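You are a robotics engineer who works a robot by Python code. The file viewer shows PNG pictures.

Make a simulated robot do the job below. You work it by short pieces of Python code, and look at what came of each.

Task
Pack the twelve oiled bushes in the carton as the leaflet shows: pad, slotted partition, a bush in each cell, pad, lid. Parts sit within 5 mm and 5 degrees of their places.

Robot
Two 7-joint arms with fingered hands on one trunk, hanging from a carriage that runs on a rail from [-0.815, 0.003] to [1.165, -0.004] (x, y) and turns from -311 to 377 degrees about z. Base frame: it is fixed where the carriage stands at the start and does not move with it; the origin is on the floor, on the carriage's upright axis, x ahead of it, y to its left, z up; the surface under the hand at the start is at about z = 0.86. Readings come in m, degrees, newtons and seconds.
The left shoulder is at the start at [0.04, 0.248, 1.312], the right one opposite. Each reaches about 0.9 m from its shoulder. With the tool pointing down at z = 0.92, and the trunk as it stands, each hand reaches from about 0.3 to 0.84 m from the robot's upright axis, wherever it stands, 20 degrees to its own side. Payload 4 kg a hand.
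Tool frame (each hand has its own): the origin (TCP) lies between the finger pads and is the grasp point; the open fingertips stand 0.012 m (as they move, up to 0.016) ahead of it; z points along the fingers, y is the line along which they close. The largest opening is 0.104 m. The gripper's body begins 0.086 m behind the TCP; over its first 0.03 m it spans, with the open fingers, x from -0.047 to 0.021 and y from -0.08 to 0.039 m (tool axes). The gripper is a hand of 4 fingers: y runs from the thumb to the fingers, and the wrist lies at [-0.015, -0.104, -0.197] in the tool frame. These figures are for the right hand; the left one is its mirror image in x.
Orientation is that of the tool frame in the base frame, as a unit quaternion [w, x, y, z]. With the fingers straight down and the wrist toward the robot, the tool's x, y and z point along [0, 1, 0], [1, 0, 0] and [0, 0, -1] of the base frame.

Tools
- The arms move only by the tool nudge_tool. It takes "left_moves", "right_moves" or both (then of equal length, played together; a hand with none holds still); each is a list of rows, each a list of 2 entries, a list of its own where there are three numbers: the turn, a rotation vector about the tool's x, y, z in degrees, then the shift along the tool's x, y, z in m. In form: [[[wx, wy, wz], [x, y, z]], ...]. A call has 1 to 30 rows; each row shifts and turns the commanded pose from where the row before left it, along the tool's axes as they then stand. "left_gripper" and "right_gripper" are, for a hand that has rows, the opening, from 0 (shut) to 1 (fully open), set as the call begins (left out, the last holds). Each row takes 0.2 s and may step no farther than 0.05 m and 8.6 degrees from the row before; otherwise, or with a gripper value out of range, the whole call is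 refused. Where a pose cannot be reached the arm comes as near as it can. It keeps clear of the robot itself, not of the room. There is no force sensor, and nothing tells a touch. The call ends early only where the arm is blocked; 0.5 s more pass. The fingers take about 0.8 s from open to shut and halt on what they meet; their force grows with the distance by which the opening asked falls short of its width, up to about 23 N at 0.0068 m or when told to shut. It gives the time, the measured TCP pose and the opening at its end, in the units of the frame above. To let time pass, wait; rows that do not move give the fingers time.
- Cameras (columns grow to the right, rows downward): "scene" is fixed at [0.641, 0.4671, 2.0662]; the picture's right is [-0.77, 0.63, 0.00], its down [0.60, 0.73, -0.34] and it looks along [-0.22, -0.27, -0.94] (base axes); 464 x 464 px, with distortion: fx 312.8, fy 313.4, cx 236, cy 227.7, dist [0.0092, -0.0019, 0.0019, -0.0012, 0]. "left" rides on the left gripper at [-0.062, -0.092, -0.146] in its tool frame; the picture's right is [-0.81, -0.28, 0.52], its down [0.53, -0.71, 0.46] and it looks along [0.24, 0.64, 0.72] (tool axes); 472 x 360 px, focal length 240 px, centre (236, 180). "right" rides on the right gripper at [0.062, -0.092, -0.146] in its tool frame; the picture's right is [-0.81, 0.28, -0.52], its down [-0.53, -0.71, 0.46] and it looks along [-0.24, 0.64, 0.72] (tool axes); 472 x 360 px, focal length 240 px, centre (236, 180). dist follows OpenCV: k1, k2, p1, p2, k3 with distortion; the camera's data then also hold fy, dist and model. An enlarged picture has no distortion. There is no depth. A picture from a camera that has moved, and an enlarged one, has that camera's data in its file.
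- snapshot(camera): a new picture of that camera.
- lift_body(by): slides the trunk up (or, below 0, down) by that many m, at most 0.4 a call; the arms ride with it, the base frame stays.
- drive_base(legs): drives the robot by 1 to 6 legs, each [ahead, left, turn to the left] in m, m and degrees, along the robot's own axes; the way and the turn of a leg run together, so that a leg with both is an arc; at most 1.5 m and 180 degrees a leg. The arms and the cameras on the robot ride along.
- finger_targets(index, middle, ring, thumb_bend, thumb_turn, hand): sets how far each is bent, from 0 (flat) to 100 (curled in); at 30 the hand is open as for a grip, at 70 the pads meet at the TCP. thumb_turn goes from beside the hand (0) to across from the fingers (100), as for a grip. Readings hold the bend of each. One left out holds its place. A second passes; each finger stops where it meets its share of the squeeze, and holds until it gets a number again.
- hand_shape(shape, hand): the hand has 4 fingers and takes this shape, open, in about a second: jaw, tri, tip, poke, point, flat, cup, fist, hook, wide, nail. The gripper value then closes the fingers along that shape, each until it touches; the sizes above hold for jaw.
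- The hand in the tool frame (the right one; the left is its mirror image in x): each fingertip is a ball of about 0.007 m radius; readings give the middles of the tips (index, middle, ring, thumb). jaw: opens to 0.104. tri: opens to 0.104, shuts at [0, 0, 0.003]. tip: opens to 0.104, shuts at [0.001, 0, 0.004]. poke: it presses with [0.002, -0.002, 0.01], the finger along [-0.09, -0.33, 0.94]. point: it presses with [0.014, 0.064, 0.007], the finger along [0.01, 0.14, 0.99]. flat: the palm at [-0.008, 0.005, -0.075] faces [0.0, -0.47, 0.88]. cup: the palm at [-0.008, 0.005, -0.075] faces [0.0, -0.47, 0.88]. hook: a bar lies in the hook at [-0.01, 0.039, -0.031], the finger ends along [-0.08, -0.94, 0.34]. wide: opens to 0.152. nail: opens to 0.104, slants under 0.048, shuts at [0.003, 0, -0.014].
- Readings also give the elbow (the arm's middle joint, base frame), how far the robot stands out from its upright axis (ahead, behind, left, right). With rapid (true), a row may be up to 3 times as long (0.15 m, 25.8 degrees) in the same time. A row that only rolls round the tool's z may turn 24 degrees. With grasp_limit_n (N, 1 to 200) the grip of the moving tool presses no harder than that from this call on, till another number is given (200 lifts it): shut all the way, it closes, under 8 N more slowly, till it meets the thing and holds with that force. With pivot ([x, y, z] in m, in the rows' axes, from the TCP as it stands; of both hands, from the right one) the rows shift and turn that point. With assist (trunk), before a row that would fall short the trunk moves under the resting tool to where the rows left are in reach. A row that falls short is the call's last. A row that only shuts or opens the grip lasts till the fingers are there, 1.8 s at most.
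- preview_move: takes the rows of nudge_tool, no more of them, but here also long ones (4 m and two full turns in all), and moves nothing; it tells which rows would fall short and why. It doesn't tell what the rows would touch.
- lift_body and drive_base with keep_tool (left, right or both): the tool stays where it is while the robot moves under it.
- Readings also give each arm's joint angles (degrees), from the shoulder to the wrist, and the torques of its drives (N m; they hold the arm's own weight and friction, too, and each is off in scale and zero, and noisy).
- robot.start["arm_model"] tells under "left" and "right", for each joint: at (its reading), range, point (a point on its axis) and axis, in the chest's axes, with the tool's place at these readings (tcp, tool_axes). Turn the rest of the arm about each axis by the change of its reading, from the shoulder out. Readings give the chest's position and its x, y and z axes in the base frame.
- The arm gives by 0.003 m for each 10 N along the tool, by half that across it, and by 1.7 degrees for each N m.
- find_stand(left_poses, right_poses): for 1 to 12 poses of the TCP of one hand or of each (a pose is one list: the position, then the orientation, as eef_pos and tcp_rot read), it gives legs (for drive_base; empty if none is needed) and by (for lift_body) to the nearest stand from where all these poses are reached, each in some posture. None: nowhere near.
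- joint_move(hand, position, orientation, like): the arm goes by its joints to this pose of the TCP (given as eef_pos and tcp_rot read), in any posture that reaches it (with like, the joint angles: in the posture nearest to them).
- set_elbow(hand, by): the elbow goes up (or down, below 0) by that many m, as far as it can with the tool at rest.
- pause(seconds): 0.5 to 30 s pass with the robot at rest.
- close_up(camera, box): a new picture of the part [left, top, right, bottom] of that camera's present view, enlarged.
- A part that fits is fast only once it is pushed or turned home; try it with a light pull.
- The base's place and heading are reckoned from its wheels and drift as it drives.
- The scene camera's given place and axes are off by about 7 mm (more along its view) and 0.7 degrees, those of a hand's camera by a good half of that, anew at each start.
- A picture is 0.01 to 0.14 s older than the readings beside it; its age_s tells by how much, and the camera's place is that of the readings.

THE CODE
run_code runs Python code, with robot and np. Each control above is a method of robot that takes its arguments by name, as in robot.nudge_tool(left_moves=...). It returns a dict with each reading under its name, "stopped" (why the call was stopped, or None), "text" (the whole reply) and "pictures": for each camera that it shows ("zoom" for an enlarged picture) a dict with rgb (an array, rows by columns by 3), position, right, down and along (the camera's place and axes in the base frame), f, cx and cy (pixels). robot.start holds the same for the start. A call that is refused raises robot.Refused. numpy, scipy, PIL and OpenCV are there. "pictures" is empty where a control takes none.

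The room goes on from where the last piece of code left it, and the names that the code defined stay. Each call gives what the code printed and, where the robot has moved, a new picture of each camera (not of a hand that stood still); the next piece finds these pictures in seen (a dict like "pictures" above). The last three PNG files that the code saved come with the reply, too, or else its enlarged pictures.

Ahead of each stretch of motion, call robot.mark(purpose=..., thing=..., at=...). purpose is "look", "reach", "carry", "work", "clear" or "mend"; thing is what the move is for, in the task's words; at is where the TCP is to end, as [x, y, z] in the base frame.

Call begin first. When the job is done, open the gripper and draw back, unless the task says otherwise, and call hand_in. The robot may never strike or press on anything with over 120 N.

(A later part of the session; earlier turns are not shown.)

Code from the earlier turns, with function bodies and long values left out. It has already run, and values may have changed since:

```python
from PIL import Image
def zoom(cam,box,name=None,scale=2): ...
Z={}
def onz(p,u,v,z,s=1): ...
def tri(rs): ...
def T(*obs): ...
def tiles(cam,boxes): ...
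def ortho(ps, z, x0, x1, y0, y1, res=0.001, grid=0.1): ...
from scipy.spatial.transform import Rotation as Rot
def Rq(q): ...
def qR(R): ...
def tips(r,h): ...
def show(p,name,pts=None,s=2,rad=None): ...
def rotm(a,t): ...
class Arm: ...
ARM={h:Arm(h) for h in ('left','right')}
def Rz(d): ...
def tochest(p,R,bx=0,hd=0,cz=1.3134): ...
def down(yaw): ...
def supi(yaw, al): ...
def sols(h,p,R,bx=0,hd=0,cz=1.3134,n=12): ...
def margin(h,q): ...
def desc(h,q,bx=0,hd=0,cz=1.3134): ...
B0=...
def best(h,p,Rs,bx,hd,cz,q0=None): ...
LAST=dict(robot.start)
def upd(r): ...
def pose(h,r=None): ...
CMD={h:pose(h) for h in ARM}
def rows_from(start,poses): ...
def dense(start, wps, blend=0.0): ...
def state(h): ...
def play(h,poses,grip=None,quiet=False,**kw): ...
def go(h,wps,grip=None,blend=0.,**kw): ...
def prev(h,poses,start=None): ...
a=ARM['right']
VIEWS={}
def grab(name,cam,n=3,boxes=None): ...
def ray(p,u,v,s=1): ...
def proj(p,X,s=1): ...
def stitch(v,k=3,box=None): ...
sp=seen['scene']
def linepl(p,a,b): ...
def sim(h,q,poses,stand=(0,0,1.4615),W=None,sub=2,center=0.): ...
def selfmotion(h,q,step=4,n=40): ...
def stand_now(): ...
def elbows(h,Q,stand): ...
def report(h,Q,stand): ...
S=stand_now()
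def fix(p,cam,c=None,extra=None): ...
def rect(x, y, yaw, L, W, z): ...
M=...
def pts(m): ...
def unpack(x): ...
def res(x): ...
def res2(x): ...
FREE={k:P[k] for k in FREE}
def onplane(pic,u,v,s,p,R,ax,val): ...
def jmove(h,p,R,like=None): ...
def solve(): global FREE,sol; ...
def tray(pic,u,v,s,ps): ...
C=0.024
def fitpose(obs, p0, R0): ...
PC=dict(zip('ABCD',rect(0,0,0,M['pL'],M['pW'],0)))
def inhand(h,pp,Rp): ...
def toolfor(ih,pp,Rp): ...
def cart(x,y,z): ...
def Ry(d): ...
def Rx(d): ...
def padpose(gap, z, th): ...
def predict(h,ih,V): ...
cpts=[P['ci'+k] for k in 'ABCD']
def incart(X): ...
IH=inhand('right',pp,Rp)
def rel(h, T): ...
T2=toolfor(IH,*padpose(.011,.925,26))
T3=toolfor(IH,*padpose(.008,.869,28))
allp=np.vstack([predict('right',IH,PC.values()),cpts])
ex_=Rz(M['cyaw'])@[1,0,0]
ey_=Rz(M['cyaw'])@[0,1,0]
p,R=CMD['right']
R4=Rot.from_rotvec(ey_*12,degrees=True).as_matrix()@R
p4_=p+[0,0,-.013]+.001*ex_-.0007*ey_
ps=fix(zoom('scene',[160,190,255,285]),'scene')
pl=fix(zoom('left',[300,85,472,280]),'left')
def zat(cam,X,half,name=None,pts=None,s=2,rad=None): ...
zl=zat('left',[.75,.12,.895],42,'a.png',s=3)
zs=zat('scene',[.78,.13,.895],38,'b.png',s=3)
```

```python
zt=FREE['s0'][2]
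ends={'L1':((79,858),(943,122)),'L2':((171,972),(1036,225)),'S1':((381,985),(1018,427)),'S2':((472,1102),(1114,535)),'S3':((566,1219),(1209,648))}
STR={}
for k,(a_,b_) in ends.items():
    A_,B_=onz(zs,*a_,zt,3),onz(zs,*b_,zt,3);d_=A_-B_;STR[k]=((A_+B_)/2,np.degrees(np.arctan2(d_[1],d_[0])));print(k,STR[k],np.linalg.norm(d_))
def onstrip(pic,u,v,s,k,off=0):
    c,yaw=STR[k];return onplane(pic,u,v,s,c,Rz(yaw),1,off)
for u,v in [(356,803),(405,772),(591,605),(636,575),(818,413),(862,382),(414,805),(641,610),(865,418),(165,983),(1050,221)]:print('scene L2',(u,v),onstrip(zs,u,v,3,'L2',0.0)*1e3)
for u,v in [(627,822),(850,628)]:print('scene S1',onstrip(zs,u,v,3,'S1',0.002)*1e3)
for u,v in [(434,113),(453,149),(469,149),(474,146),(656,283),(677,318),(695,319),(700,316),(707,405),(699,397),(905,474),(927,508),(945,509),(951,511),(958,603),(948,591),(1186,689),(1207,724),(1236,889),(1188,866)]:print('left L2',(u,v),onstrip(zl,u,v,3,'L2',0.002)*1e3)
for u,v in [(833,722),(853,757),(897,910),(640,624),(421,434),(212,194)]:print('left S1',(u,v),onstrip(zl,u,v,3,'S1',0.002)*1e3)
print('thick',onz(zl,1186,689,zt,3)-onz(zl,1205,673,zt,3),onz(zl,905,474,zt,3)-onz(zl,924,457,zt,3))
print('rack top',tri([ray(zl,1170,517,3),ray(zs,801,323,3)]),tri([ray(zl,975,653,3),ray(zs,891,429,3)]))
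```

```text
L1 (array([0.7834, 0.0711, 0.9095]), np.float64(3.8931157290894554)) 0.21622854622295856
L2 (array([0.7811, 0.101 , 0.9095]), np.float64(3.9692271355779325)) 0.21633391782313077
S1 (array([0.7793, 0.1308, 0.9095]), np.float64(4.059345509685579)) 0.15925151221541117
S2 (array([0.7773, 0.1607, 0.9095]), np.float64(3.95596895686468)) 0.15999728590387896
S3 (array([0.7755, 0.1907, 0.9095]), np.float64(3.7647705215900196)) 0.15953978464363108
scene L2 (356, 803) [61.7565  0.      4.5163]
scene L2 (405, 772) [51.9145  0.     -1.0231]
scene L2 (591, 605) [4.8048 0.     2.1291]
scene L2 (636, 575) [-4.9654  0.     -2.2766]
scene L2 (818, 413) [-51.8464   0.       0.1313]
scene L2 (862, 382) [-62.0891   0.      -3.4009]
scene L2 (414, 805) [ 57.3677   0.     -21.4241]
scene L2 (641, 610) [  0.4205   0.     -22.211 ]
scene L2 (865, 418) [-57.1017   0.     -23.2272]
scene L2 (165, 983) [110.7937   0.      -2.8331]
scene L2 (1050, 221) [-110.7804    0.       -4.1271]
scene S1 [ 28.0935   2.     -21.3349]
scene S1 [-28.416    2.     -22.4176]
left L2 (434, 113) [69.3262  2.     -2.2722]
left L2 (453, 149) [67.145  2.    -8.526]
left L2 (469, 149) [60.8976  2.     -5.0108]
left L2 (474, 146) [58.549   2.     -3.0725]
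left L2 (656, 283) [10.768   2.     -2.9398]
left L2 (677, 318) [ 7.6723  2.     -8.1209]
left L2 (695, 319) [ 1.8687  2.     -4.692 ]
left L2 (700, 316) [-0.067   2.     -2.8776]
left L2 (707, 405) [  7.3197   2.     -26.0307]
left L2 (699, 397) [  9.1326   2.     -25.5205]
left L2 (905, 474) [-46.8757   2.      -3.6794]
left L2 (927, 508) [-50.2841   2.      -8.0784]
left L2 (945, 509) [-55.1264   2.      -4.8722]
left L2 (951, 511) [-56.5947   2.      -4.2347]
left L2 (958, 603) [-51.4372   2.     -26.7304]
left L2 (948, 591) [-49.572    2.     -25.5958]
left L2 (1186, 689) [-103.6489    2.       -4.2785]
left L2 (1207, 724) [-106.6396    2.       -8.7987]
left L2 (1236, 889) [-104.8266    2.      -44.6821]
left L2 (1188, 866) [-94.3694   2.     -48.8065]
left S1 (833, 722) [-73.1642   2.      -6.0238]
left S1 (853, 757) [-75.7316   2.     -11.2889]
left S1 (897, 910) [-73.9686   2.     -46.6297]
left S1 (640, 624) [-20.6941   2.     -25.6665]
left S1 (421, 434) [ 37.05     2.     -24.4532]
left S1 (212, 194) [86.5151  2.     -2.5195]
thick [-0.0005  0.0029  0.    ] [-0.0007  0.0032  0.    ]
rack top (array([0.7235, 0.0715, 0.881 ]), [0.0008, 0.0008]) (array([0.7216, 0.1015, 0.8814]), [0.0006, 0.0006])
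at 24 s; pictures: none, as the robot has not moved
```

```python
stg={'long':[([.783,.071,.905],down(-86)),([.781,.10,.98],down(-86)),([.519,.075,.905],down(-86)),([.515,.132,.98],down(-86))],
 'short':[([.775,.19,.905],down(-86)),([.46,.1,.91],down(3.8)),([.46,.1,.99],down(3.8)),([.574,.108,.91],down(3.8))]}
for bx,hd in [(.1,0),(.15,0),(.2,0),(.25,0),(.1,-10),(.15,-10),(.2,-10),(.1,-20),(.15,-20),(.2,-20)]:
  for cz in (1.4,1.46):
    print(bx,hd,cz,{k:[int(best('left',p,[R],bx,hd,cz)[0]) for p,R in v] for k,v in stg.items()})
print()
cells=[cart(x,y,.925) for x,y in [(-.0855,-.057),(-.0855,.057),(.0855,-.057),(.0855,.057)]]
for bx,hd in [(0,0),(-.05,0),(-.1,0),(-.15,0),(-.2,0),(-.3,0),(-.4,0),(-.1,-20),(-.2,-20),(0,-20),(0.05,-40),(-.1,-40)]:
  for cz in (1.46,):
    print(bx,hd,cz,[int(best('left',p,[down(4)],bx,hd,cz)[0]) for p in cells],[int(best('left',b,[down(4)],bx,hd,cz)[0]) for b in B0],[int(best('left',b+[0,0,.08],[down(4)],bx,hd,cz)[0]) for b in B0])
```

```text
0.1 0 1.4 {'long': [-1, -1, 46, 34], 'short': [-1, 23, 12, 37]}
0.1 0 1.46 {'long': [-1, -1, 49, 42], 'short': [-1, 33, 20, 37]}
0.15 0 1.4 {'long': [21, 36, 37, 25], 'short': [31, 18, 6, 31]}
0.15 0 1.46 {'long': [-1, 30, 47, 33], 'short': [-1, 28, 15, 38]}
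0.2 0 1.4 {'long': [35, 40, 29, 17], 'short': [42, 14, 2, 24]}
0.2 0 1.46 {'long': [29, 40, 39, 25], 'short': [40, 24, 11, 34]}
0.25 0 1.4 {'long': [42, 41, 22, 10], 'short': [43, 11, -1, 19]}
0.25 0 1.46 {'long': [37, 45, 33, 18], 'short': [47, 22, 8, 29]}
0.1 -10 1.4 {'long': [-1, 39, 38, 27], 'short': [24, 18, 6, 31]}
0.1 -10 1.46 {'long': [-1, 27, 48, 34], 'short': [-1, 28, 15, 40]}
0.15 -10 1.4 {'long': [42, 40, 30, 18], 'short': [42, 14, -1, 24]}
0.15 -10 1.46 {'long': [30, 44, 40, 26], 'short': [36, 24, 10, 34]}
0.2 -10 1.4 {'long': [47, 41, 23, 11], 'short': [44, 11, -1, 19]}
0.2 -10 1.46 {'long': [43, 45, 33, 19], 'short': [48, 22, 7, 29]}
0.1 -20 1.4 {'long': [45, 40, 31, 20], 'short': [42, 13, -1, 24]}
0.1 -20 1.46 {'long': [23, 44, 41, 28], 'short': [28, 24, 10, 34]}
0.15 -20 1.4 {'long': [47, 42, 24, 12], 'short': [45, 10, -1, 18]}
0.15 -20 1.46 {'long': [49, 46, 34, 21], 'short': [48, 21, 7, 29]}
0.2 -20 1.4 {'long': [50, 45, 18, 5], 'short': [48, 8, -1, 14]}
0.2 -20 1.46 {'long': [54, 48, 28, 14], 'short': [51, 19, 5, 24]}

0 0 1.46 [33, 36, 28, 36] [30, 20, 23, 17, 23, 17, 29, 25, 26, 29, 20] [16, 6, 9, 2, 9, 2, 26, 22, 23, 18, 6]
-0.05 0 1.46 [32, 40, 23, 33] [35, 23, 24, 18, 20, 20, 28, 28, 28, 25, 17] [22, 9, 10, 4, 6, 6, 28, 25, 18, 12, 2]
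-0.1 0 1.46 [30, 38, -1, 28] [37, 27, 26, 20, 19, 24, 28, 30, 25, 21, 15] [28, 14, 12, 6, 4, 11, 28, 22, 12, 7, -1]
-0.15 0 1.46 [28, 36, -1, -1] [35, 32, 29, 24, 19, 30, 26, 32, 21, 18, 15] [36, 20, 16, 10, 5, 17, 26, 19, 7, 3, -1]
-0.2 0 1.46 [25, 33, -1, -1] [34, 39, 34, 29, 20, 37, 25, 30, 19, 16, 16] [35, 26, 21, 16, 6, 24, 23, 16, 4, -1, -1]
-0.3 0 1.46 [-1, 10, -1, -1] [29, 36, 34, 40, 27, 41, 22, 29, 17, 14, 21] [32, 37, 34, 30, 14, 41, 20, 16, 2, -1, 7]
-0.4 0 1.46 [-1, -1, -1, -1] [-1, 31, 31, 36, 39, 36, 21, 34, 21, 22, 32] [23, 34, 33, 38, 26, 39, 20, 21, 7, 8, 19]
-0.1 -20 1.46 [38, 37, 36, 43] [29, 19, 20, 16, 20, 13, 24, 25, 23, 25, 19] [16, 5, 6, -1, 6, 3, 24, 20, 17, 16, 5]
-0.2 -20 1.46 [37, 44, -1, 32] [41, 27, 25, 20, 17, 26, 26, 29, 23, 20, 15] [29, 14, 11, 6, 2, 13, 24, 18, 9, 6, -1]
0 -20 1.46 [32, 24, 38, 45] [22, 17, 22, 17, 26, 15, 21, 21, 18, 20, 25] [8, 2, 8, 2, 15, -1, 20, 16, 13, 14, 15]
0.05 -40 1.46 [19, 6, 34, 30] [17, 19, 22, 21, 17, 19, 10, 14, 12, 10, 14] [2, 4, 13, 11, 11, 5, 11, 10, 7, 6, 9]
-0.1 -40 1.46 [32, 27, 46, 50] [21, 9, 17, 15, 22, 2, 21, 21, 16, 16, 21] [6, -1, 3, -1, 9, -1, 18, 14, 10, 10, 12]
at 24 s; pictures: none, as the robot has not moved
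```

```python
def pq(p,R): return [float(x) for x in p]+qR(R)
def fs(**kw):
    try: r=robot.find_stand(**{k+'_poses':[pq(*x) for x in v] for k,v in kw.items()});print(r['text'])
    except robot.Refused as e: print('refused',e)
fs(left=stg['long']+stg['short'])
rear=[[-.018,-.104],[-.105,.01],[-.127,.154],[-.093,.244],[.01,.235],[.03,.114]]
for b in rear:
    for h in ('left','right'):
        print(b,h,end=' ');fs(**{h:[(b+[.905],down(4)),(b+[.99],down(4)),(cells[1],down(4))]})
o1,d1=ray(fix(Z['b1'],'scene'),534,294,2);o2,d2=ray(fix(sp,'scene'),967,347,3)
print(tri([(o1-[0,0,1.3134],d1),(o2-[0,0,1.4615],d2)]))
```

```text
legs: [[0.3783, -0.0013, 0.0]]
by: 0.0
[-0.018, -0.104] left legs: [[-0.0717, 0.0003, 0.0], [0.0, 0.0, -15.0]]
by: 0.0
[-0.018, -0.104] right legs: [[0.0, 0.0, 15.0]]
by: 0.0
[-0.105, 0.01] left legs: []
by: -0.2
[-0.105, 0.01] right legs: []
by: -0.1
[-0.127, 0.154] left legs: []
by: -0.2
[-0.127, 0.154] right legs: []
by: -0.1
[-0.093, 0.244] left legs: [[0.15, -0.0005, 0.0]]
by: 0.0
[-0.093, 0.244] right legs: [[0.0, 0.0, -15.0]]
by: -0.2
[0.01, 0.235] left legs: [[0.15, -0.0005, 0.0]]
by: 0.0
[0.01, 0.235] right legs: [[0.0783, -0.0002, 0.0], [0.0, 0.0, -15.0]]
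by: -0.1
[0.03, 0.114] left legs: [[0.15, -0.0005, 0.0]]
by: 0.0
[0.03, 0.114] right legs: [[0.0, 0.0, 15.0]]
by: 0.0
(array([ 0.0701,  0.1482, -0.1337]), [0.003, 0.003])
at 24 s; pictures: scene
```

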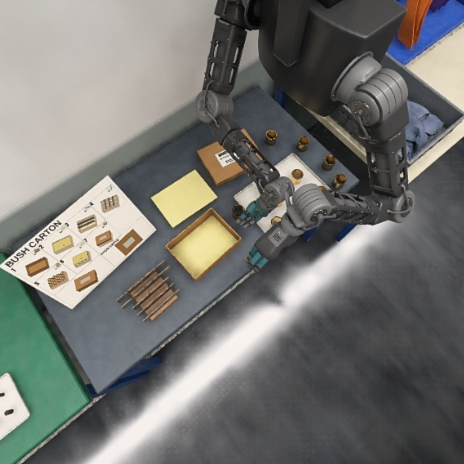

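```python
def reach(h,poses,bx,hd,cz):
    out=[];s0=stand_now()
    for p,R in poses:
        pc,Rc=tochest(p,R,bx,hd,cz);p2=Rz(s0[1])@pc+[s0[0],0,s0[2]]
        try:
            r=robot.find_stand(**{h+'_poses':[pq(p2,Rz(s0[1])@Rc)]});out.append('ok' if (not r.get('legs') and not r.get('by')) and r.get('legs') is not None else (r.get('legs'),r.get('by')))
        except robot.Refused as e: out.append('none')
    return out
for st_ in [(.16,-10,1.46),(.22,0,1.46),(.22,-10,1.46),(.2,-10,1.5),(.3,0,1.5)]:
    print(st_,reach('left',stg['long']+stg['short'],*st_))
```

```text
(0.16, -10, 1.46) [([[0.0783, -0.0002, 0.0]], -0.1), ([[0.0783, -0.0002, 0.0]], 0.0), ([[-0.0717, 0.0003, 0.0]], 0.0), 'ok', ([[0.0783, -0.0002, 0.0]], -0.1), 'ok', 'ok', ([[0.0783, -0.0002, 0.0]], 0.0)]
(0.22, 0, 1.46) [([[0.0783, -0.0002, 0.0]], -0.1), ([[0.0783, -0.0002, 0.0]], 0.0), ([[0.0, 0.0, 15.0]], 0.0), ([[0.0, 0.0, -15.0]], 0.0), ([[0.0783, -0.0002, 0.0]], -0.1), 'ok', 'ok', 'ok']
(0.22, -10, 1.46) [([], -0.2), ([], -0.1), ([[0.0783, -0.0002, 0.0]], 0.0), ([], 0.1), ([[0.0783, -0.0002, 0.0]], 0.0), 'ok', 'ok', ([], 0.1)]
(0.2, -10, 1.5) [([[0.0783, -0.0002, 0.0]], -0.1), ([[0.0783, -0.0002, 0.0]], 0.0), ([[-0.0717, 0.0003, 0.0]], 0.0), 'ok', ([], -0.2), 'ok', 'ok', ([], 0.1)]
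(0.3, 0, 1.5) [([], -0.1), ([], -0.1), 'ok', ([], 0.1), ([], -0.1), 'ok', 'ok', 'ok']
at 24 s; pictures: scene
```

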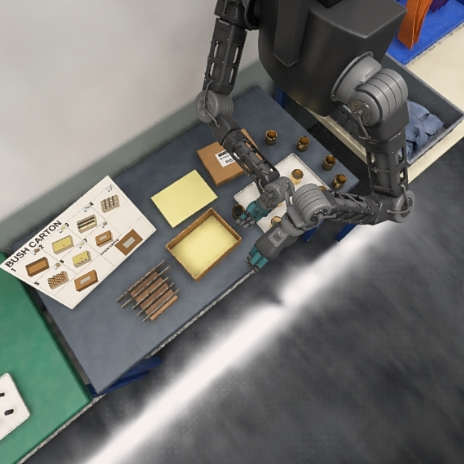

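```python
PARK_R=(np.array([.27,-.13,1.10]),down(35))
q1,e=a.ik(*tochest(*PARK_R,*S),[0,2,-33,118,-15,-91,30]);print(e)
qn=np.array(LAST['right_joint angles'])
for q in selfmotion('right',q1,step=10):
    if -55<q[0]<10:
        Qi=np.array([qn+(q-qn)*s for s in np.linspace(0,1,11)]);E=elbows('right',Qi,S)
        ps_=np.array([a.fk(x)[0]+[0,0,S[2]] for x in Qi])
        print(desc('right',q,*S),'| way: ey',E[:,1].min().round(3),'z',ps_[:,2].min().round(3),'y',ps_[:,1].max().round(3),'x',ps_[:,0].max().round(3))
cp=PARK_R[0]+[.2,0,0]+PARK_R[1]@[.062,-.092,-.146];Rc=PARK_R[1]@np.array([[-.81,.28,-.52],[-.53,-.71,.46],[-.24,.64,.72]]).T
print(proj(dict(position=cp,right=Rc[:,0],down=Rc[:,1],along=Rc[:,2],f=240,cx=236,cy=180),cpts+[[.78,.1,.9]]))
```

```text
0.06051852999970387
[  4  58 -48 142  21 -63  34] m=2 elbow [ 0.07 -0.51  1.27] | way: ey -0.511 z 0.958 y 0.148 x 0.374
[ -1  55 -42 142  21 -64  30] m=2 elbow [ 0.06 -0.5   1.26] | way: ey -0.501 z 0.96 y 0.148 x 0.374
[ -7  51 -37 142  21 -66  25] m=2 elbow [ 0.04 -0.49  1.24] | way: ey -0.488 z 0.963 y 0.148 x 0.374
[-11  46 -32 142  21 -68  20] m=2 elbow [ 0.02 -0.47  1.23] | way: ey -0.472 z 0.967 y 0.148 x 0.374
[-16  41 -28 142  20 -70  14] m=2 elbow [-0.   -0.45  1.21] | way: ey -0.451 z 0.974 y 0.148 x 0.374
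[-19  35 -24 142  20 -72   8] m=2 elbow [-0.02 -0.43  1.2 ] | way: ey -0.426 z 0.982 y 0.148 x 0.374
[-22  29 -21 142  19 -74   2] m=2 elbow [-0.04 -0.4   1.18] | way: ey -0.398 z 0.991 y 0.148 x 0.374
[-25  23 -18 142  18 -76  -4] m=2 elbow [-0.06 -0.37  1.17] | way: ey -0.366 z 0.997 y 0.149 x 0.374
[-27  16 -16 142  16 -78 -11] m=2 elbow [-0.07 -0.33  1.17] | way: ey -0.331 z 1.001 y 0.156 x 0.374
[-28  10 -13 142  14 -79 -17] m=2 elbow [-0.09 -0.3   1.17] | way: ey -0.295 z 1.003 y 0.167 x 0.374
[-30   3 -12 142  13 -81 -24] m=2 elbow [-0.1  -0.26  1.17] | way: ey -0.258 z 1.003 y 0.179 x 0.374
[-31  -4 -10 142  11 -82 -30] m=2 elbow [-0.1  -0.22  1.17] | way: ey -0.22 z 1.003 y 0.193 x 0.374
[-32 -11  -8 142   8 -83 -37] m=2 elbow [-0.11 -0.18  1.18] | way: ey -0.182 z 1.003 y 0.208 x 0.374
[-33 -18  -7 142   6 -84 -43] m=2 elbow [-0.1  -0.14  1.19] | way: ey -0.147 z 1.003 y 0.222 x 0.374
[[203.7699 146.7128]
 [ 65.658  191.3285]
 [  6.9442  85.5662]
 [157.9203  77.3896]
 [233.6037 114.8232]]
at 24 s; pictures: none, as the robot has not moved
```

```python
PARK_R=(np.array([.32,-.11,1.06]),down(28))
q1,e=a.ik(*tochest(*PARK_R,*S),[-20,2,-20,125,0,-85,0]);print(e)
bestq=None
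for q in selfmotion('right',q1,step=6):
    Qi=np.array([qn+(q-qn)*s for s in np.linspace(0,1,11)]);E=elbows('right',Qi,S)
    ps_=np.array([a.fk(x)[0]+[0,0,S[2]] for x in Qi])
    if -.275<E[-1,1]<-.22 and q[0]<10:
        print(desc('right',q,*S),'| way: ey',E[:,1].min().round(3),'z',ps_[:,2].min().round(3),'y',ps_[:,1].max().round(3),'x',ps_[:,0].max().round(3))
        if bestq is None or abs(E[-1,1]+.25)<bestq[0]: bestq=(abs(E[-1,1]+.25),q,ps_)
print(bestq)
```

```text
1.1244201103497328e-06
[-29   6 -17 140   3 -74 -11] m=4 elbow [-0.09 -0.27  1.16] | way: ey -0.273 z 1.003 y 0.174 x 0.374
[-30   2 -16 140   3 -74 -15] m=4 elbow [-0.1  -0.25  1.17] | way: ey -0.251 z 1.003 y 0.183 x 0.374
[-31  -2 -15 140   2 -74 -19] m=4 elbow [-0.1  -0.23  1.17] | way: ey -0.229 z 1.003 y 0.193 x 0.374
(np.float64(0.0013040704378619594), array([-29.9163,   2.0653, -16.2095, 139.514 ,   2.7509, -74.1869, -14.8222]), array([[ 0.3739,  0.1476,  1.0028],
       [ 0.3372,  0.169 ,  1.0082],
       [ 0.3138,  0.1815,  1.0205],
       [ 0.3031,  0.1833,  1.0348],
       [ 0.3027,  0.1734,  1.0475],
       [ 0.3091,  0.1513,  1.056 ],
       [ 0.3183,  0.117 ,  1.0596],
       [ 0.3266,  0.0716,  1.0592],
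       [ 0.3307,  0.0168,  1.057 ],
       [ 0.3288, -0.0448,  1.0561],
       [ 0.3204, -0.1099,  1.06  ]]))
at 24 s; pictures: none, as the robot has not moved
```

```python
robot.mark(purpose='clear',thing='pad',at=PARK_R[0].tolist())
r=jmove('right',*PARK_R,like=bestq[1])
def prev_at(h,wps,bx,hd,cz):
    s0=stand_now();ps=[]
    for p,R in wps:
        pc,Rc=tochest(p,R,bx,hd,cz);ps.append((Rz(s0[1])@pc+[s0[0],0,s0[2]],Rz(s0[1])@Rc))
    t=robot.preview_move(**{h+'_moves':rows_from(CMD[h],ps)})['text'];return t.split('\n')[0]
def W(x,y,z,yaw):return (np.array([x,y,z]),down(yaw))
seqA=[W(.783,.071,.97,-86),W(.783,.071,.90,-86),W(.783,.071,.98,-86),W(.519,.075,.98,-86),W(.519,.075,.90,-86),W(.519,.075,.98,-86),W(.781,.1,.97,-86),W(.781,.1,.9,-86),W(.781,.1,.98,-86),W(.515,.132,.98,-86),W(.515,.132,.9,-86),W(.515,.132,.98,-86),
W(.775,.19,.97,-86),W(.775,.19,.9,-86),W(.775,.19,.98,-86),W(.46,.1,.98,4),W(.46,.1,.9,4),W(.46,.1,.98,4),W(.574,.108,.98,4),W(.574,.108,.9,4)]
for st_ in [(.16,-10,1.46),(.2,0,1.46),(.24,0,1.46),(.2,-10,1.46),(.24,0,1.42),(.28,0,1.46)]:
    print(st_,prev_at('left',seqA,*st_))
```

```text
right t=27.0 pos [ 0.32   -0.1103  1.0596] err mm [ 0.  -0.3 -0.4] deg [ 0.16  0.04 -0.26] w 0.0136 q [-29.1, 5.3, -17.1, 139.6, 3.4, -73.8, -11.5] elbow [-0.0925, -0.2685, 1.162] chest [0.0003, 0.0009, 1.4614] stopped None
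(0.16, -10, 1.46) every row is in reach
(0.2, 0, 1.46) every row is in reach
(0.24, 0, 1.46) every row is in reach
(0.2, -10, 1.46) every row is in reach
(0.24, 0, 1.42) every row is in reach
(0.28, 0, 1.46) every row is in reach
at 27 s; pictures: scene, right
```

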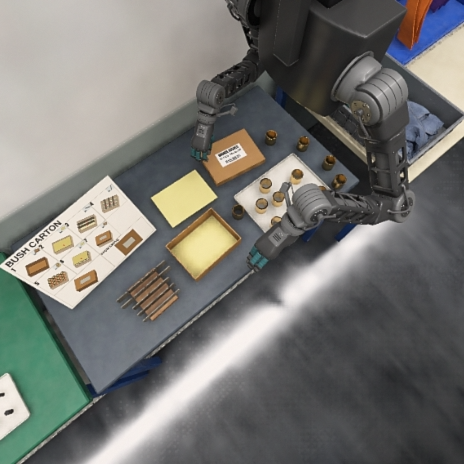

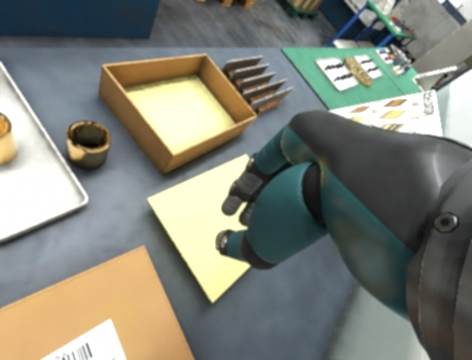

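```python
grab('R6','right');grab('L6','left')
grab('S6','scene',boxes=[[a_,b_,a_+78,b_+78] for a_ in (150,215,280) for b_ in (110,175)]+[[160,205,245,290]])
Image.fromarray(stitch(VIEWS['R6'])['rgb']).save('a.png')
robot.mark(purpose='reach',thing='long partition strip',at=[.783,.071,.905])
r=upd(robot.drive_base(legs=[[0.22,0,0]]));print(r['text'])
grab('R7','right');grab('L7','left')
Image.fromarray(stitch(VIEWS['R7'])['rgb']).save('b.png');Image.fromarray(stitch(VIEWS['L7'])['rgb']).save('c.png')
```

```text
time: 28.9
left_eef_pos: [0.6468, 0.32, 1.1961]
left_tcp_rot: [0.0, 0.706, 0.708, 0.0]
left_gripper_width: 0.1038
left_shape: jaw
left_bend: [30.0, 30.0, 30.0, 30.0, 97.0]
left_fingertips: [[-0.0057, 0.0583, 0.0029], [0.011, 0.0589, 0.0043], [0.0281, 0.0603, -0.0002], [0.0008, -0.059, 0.0017]]
left_joint angles: [-6.2, 37.9, 8.8, 138.0, 33.2, -91.2, 22.0]
left_joint torques: [6.35, 7.13, 4.88, 5.01, -0.28, 0.6, 0.05]
left_elbow: [0.2652, 0.4497, 1.2059]
right_eef_pos: [0.5445, -0.1106, 1.0604]
right_tcp_rot: [-0.001, 0.515, 0.857, 0.002]
right_gripper_width: 0.0136
right_shape: jaw
right_bend: [66.0, 65.0, 66.0, 64.0, 100.0]
right_fingertips: [[0.0061, 0.013, 0.0044], [-0.0108, 0.0128, 0.0037], [-0.028, 0.0128, 0.0001], [-0.0006, -0.0143, 0.0021]]
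right_joint angles: [-29.1, 5.2, -17.2, 139.5, 3.3, -73.8, -11.5]
right_joint torques: [0.42, -0.06, -0.71, 7.12, 0.38, 0.79, -0.14]
right_elbow: [0.1314, -0.2695, 1.1637]
trunk travel left (down, up): [-0.584, 0.179]
robot x, y, heading: [0.221, -0.0016, -0.0]
stands out: [0.5, 0.165, 0.53, 0.334]
chest position: [0.2235, -0.0001, 1.4633]
chest axes: [[1.0, 0.0014, 0.0002], [-0.0014, 1.0, 0.0], [-0.0002, 0.0, 1.0]]
at 29 s; pictures: scene, right, left, a.png, b.png, c.png
```

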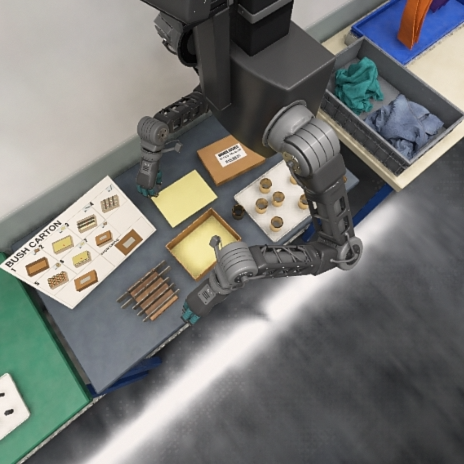

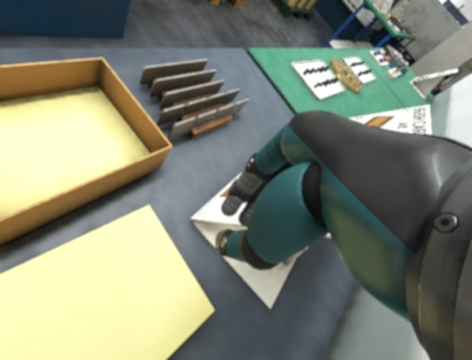

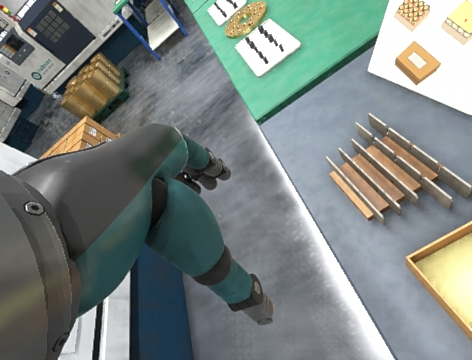

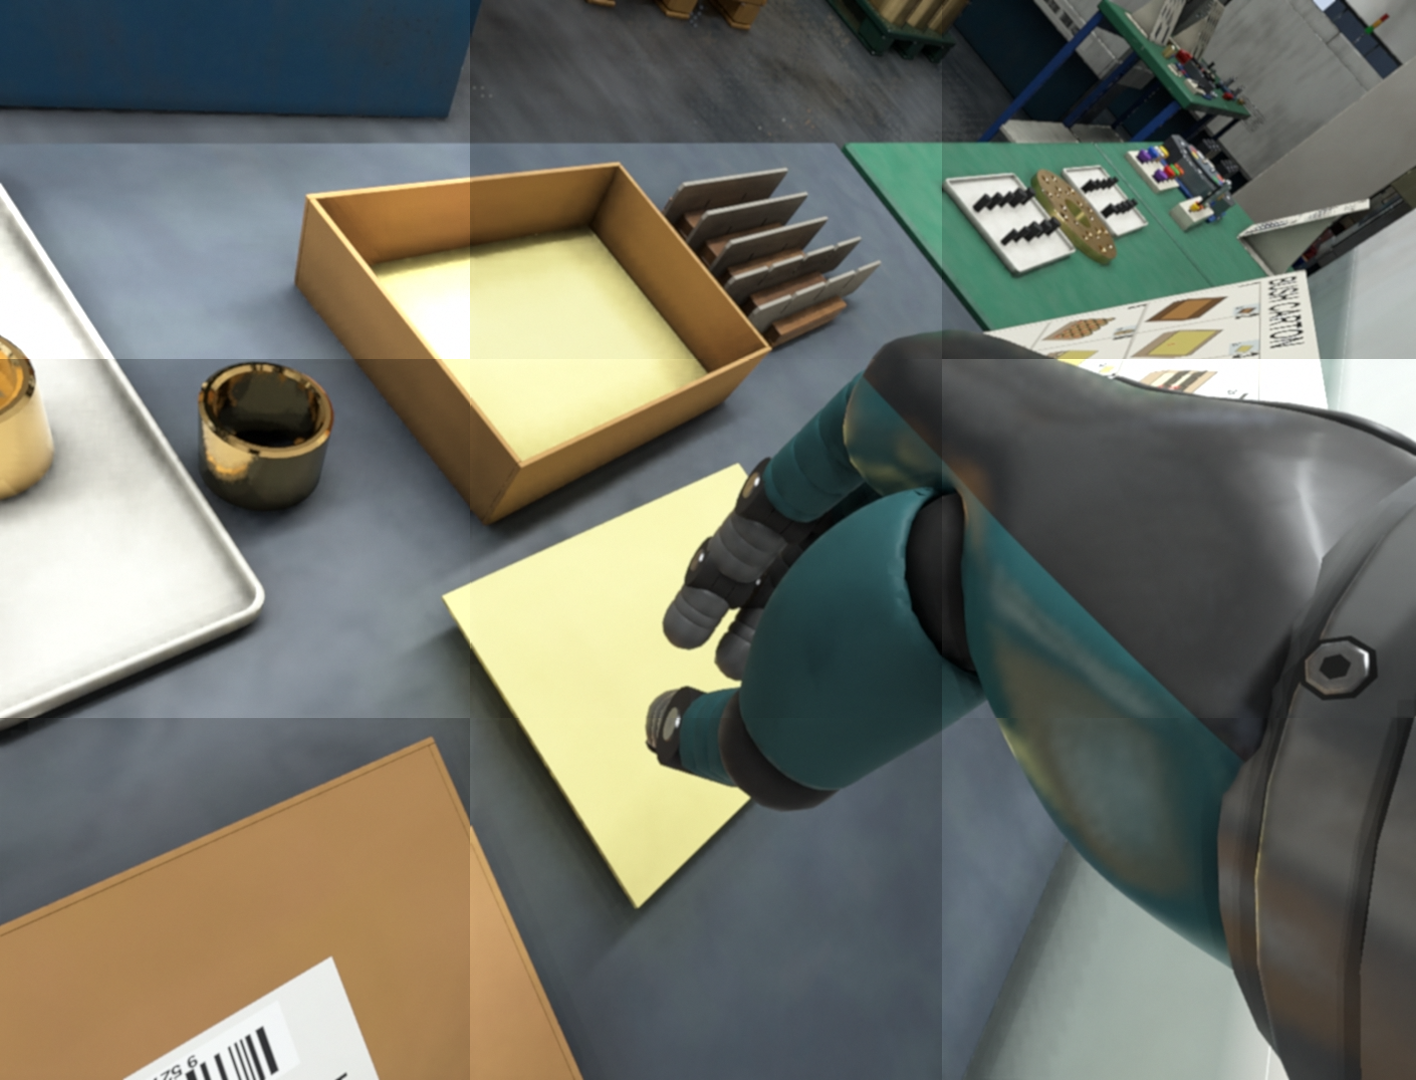

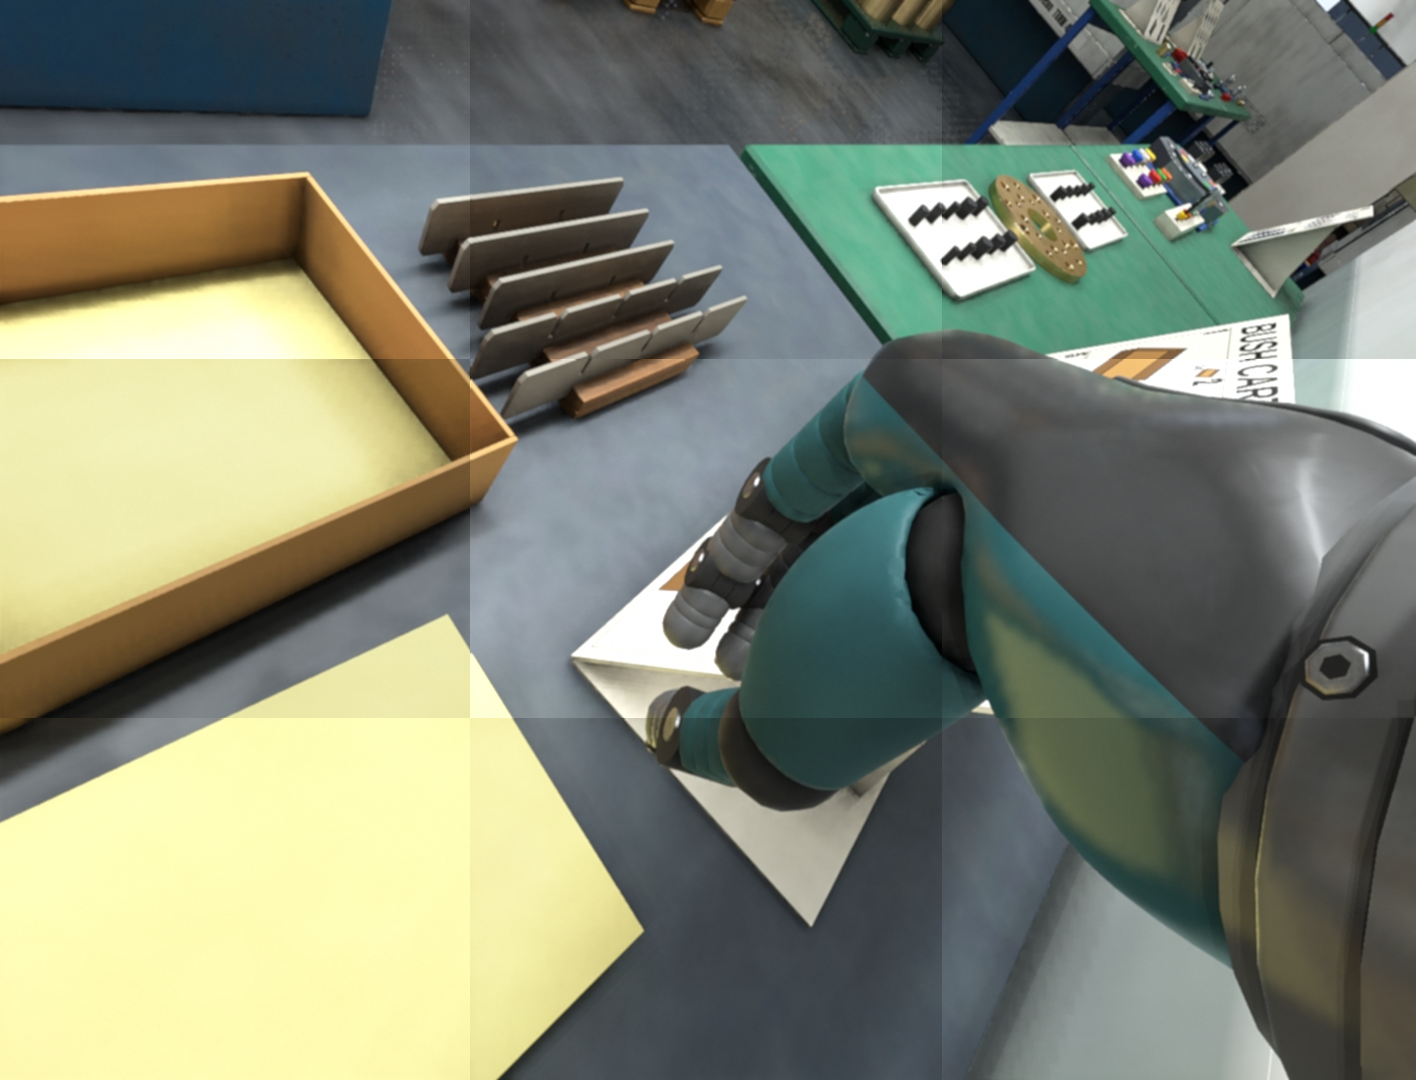

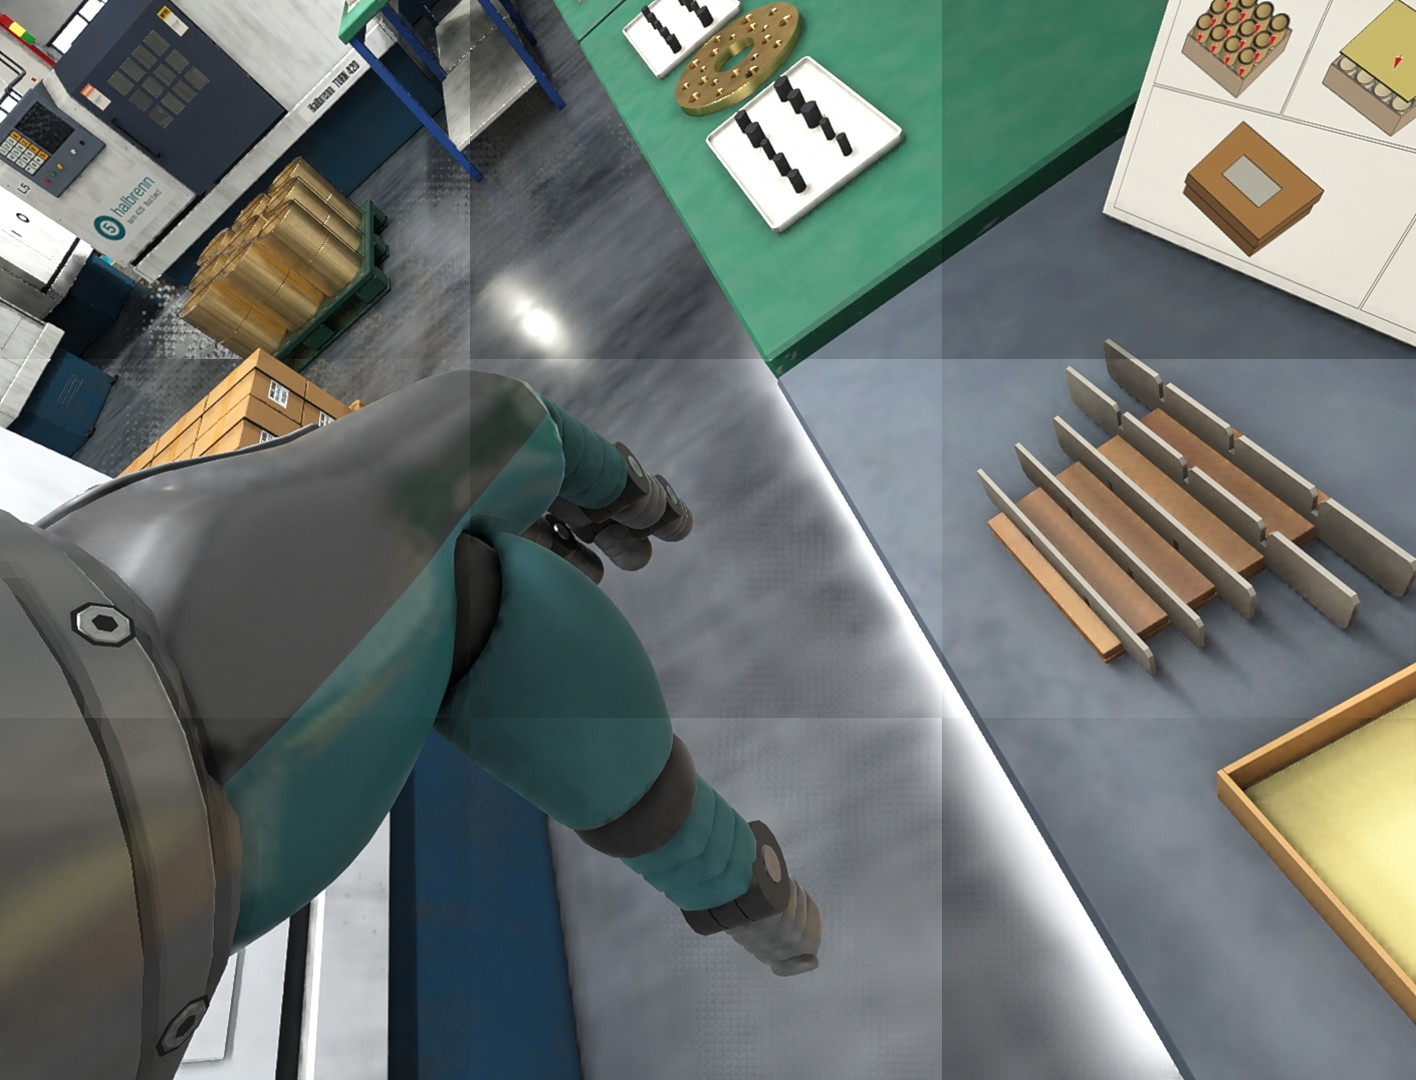

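```python
CMD={h:pose(h) for h in ARM};S=stand_now()
tgt=(np.array([.783,.071,.975]),down(-86.1))
d=dense(CMD['left'],[tgt+(.04,7.5)],1);print(len(d),report('left',sim('left',LAST['left_joint angles'],d,S,center=C),S))
play('left',d[:7],grip=0.12)
grab('L8','left');Image.fromarray(stitch(VIEWS['L8'])['rgb']).save('a.png')
Z['Lh8']=robot.close_up(camera='scene',box=[130,220,230,320])['pictures']['zoom'];TIPS8=tips(LAST,'left')
play('left',d[7:])
grab('L9','left');Image.fromarray(stitch(VIEWS['L9'])['rgb']).save('b.png');TIPS9=tips(LAST,'left');POSE9=pose('left')
Z['Rl9']=robot.close_up(camera='right',box=[130,0,280,140])['pictures']['zoom'];show(fix(Z['Rl9'],'right'),'c.png',TIPS9,rad=.007)
```

```text
13 min elbow y 0.321 z 1.210, min margin 7 at 0 [ -6  39   6 137  34 -89  20]; end [ 37  17 -43  64  69 -68 -67] elbow [0.47 0.32 1.22]
left t=31.4 pos [0.7193 0.1867 1.0747] err mm [-1.3  1.6 -1.6] deg [ 0.26 -0.02 -0.1 ] w 0.0125 q [11.8, 33.8, -20.1, 109.8, 48.6, -71.1, -18.6] elbow [0.3479, 0.4166, 1.1983] chest [0.2239, -0.0001, 1.4633] stopped None
left t=33.0 pos [0.7821 0.0713 0.9727] err mm [-0.9  0.3 -2.3] deg [0.11 0.12 0.11] w 0.0121 q [35.0, 14.1, -37.4, 64.0, 64.3, -70.9, -67.6] elbow [0.4659, 0.3105, 1.214] chest [0.2239, -0.0001, 1.4633] stopped None
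at 33 s; pictures: scene, left, a.png, b.png, c.png
```

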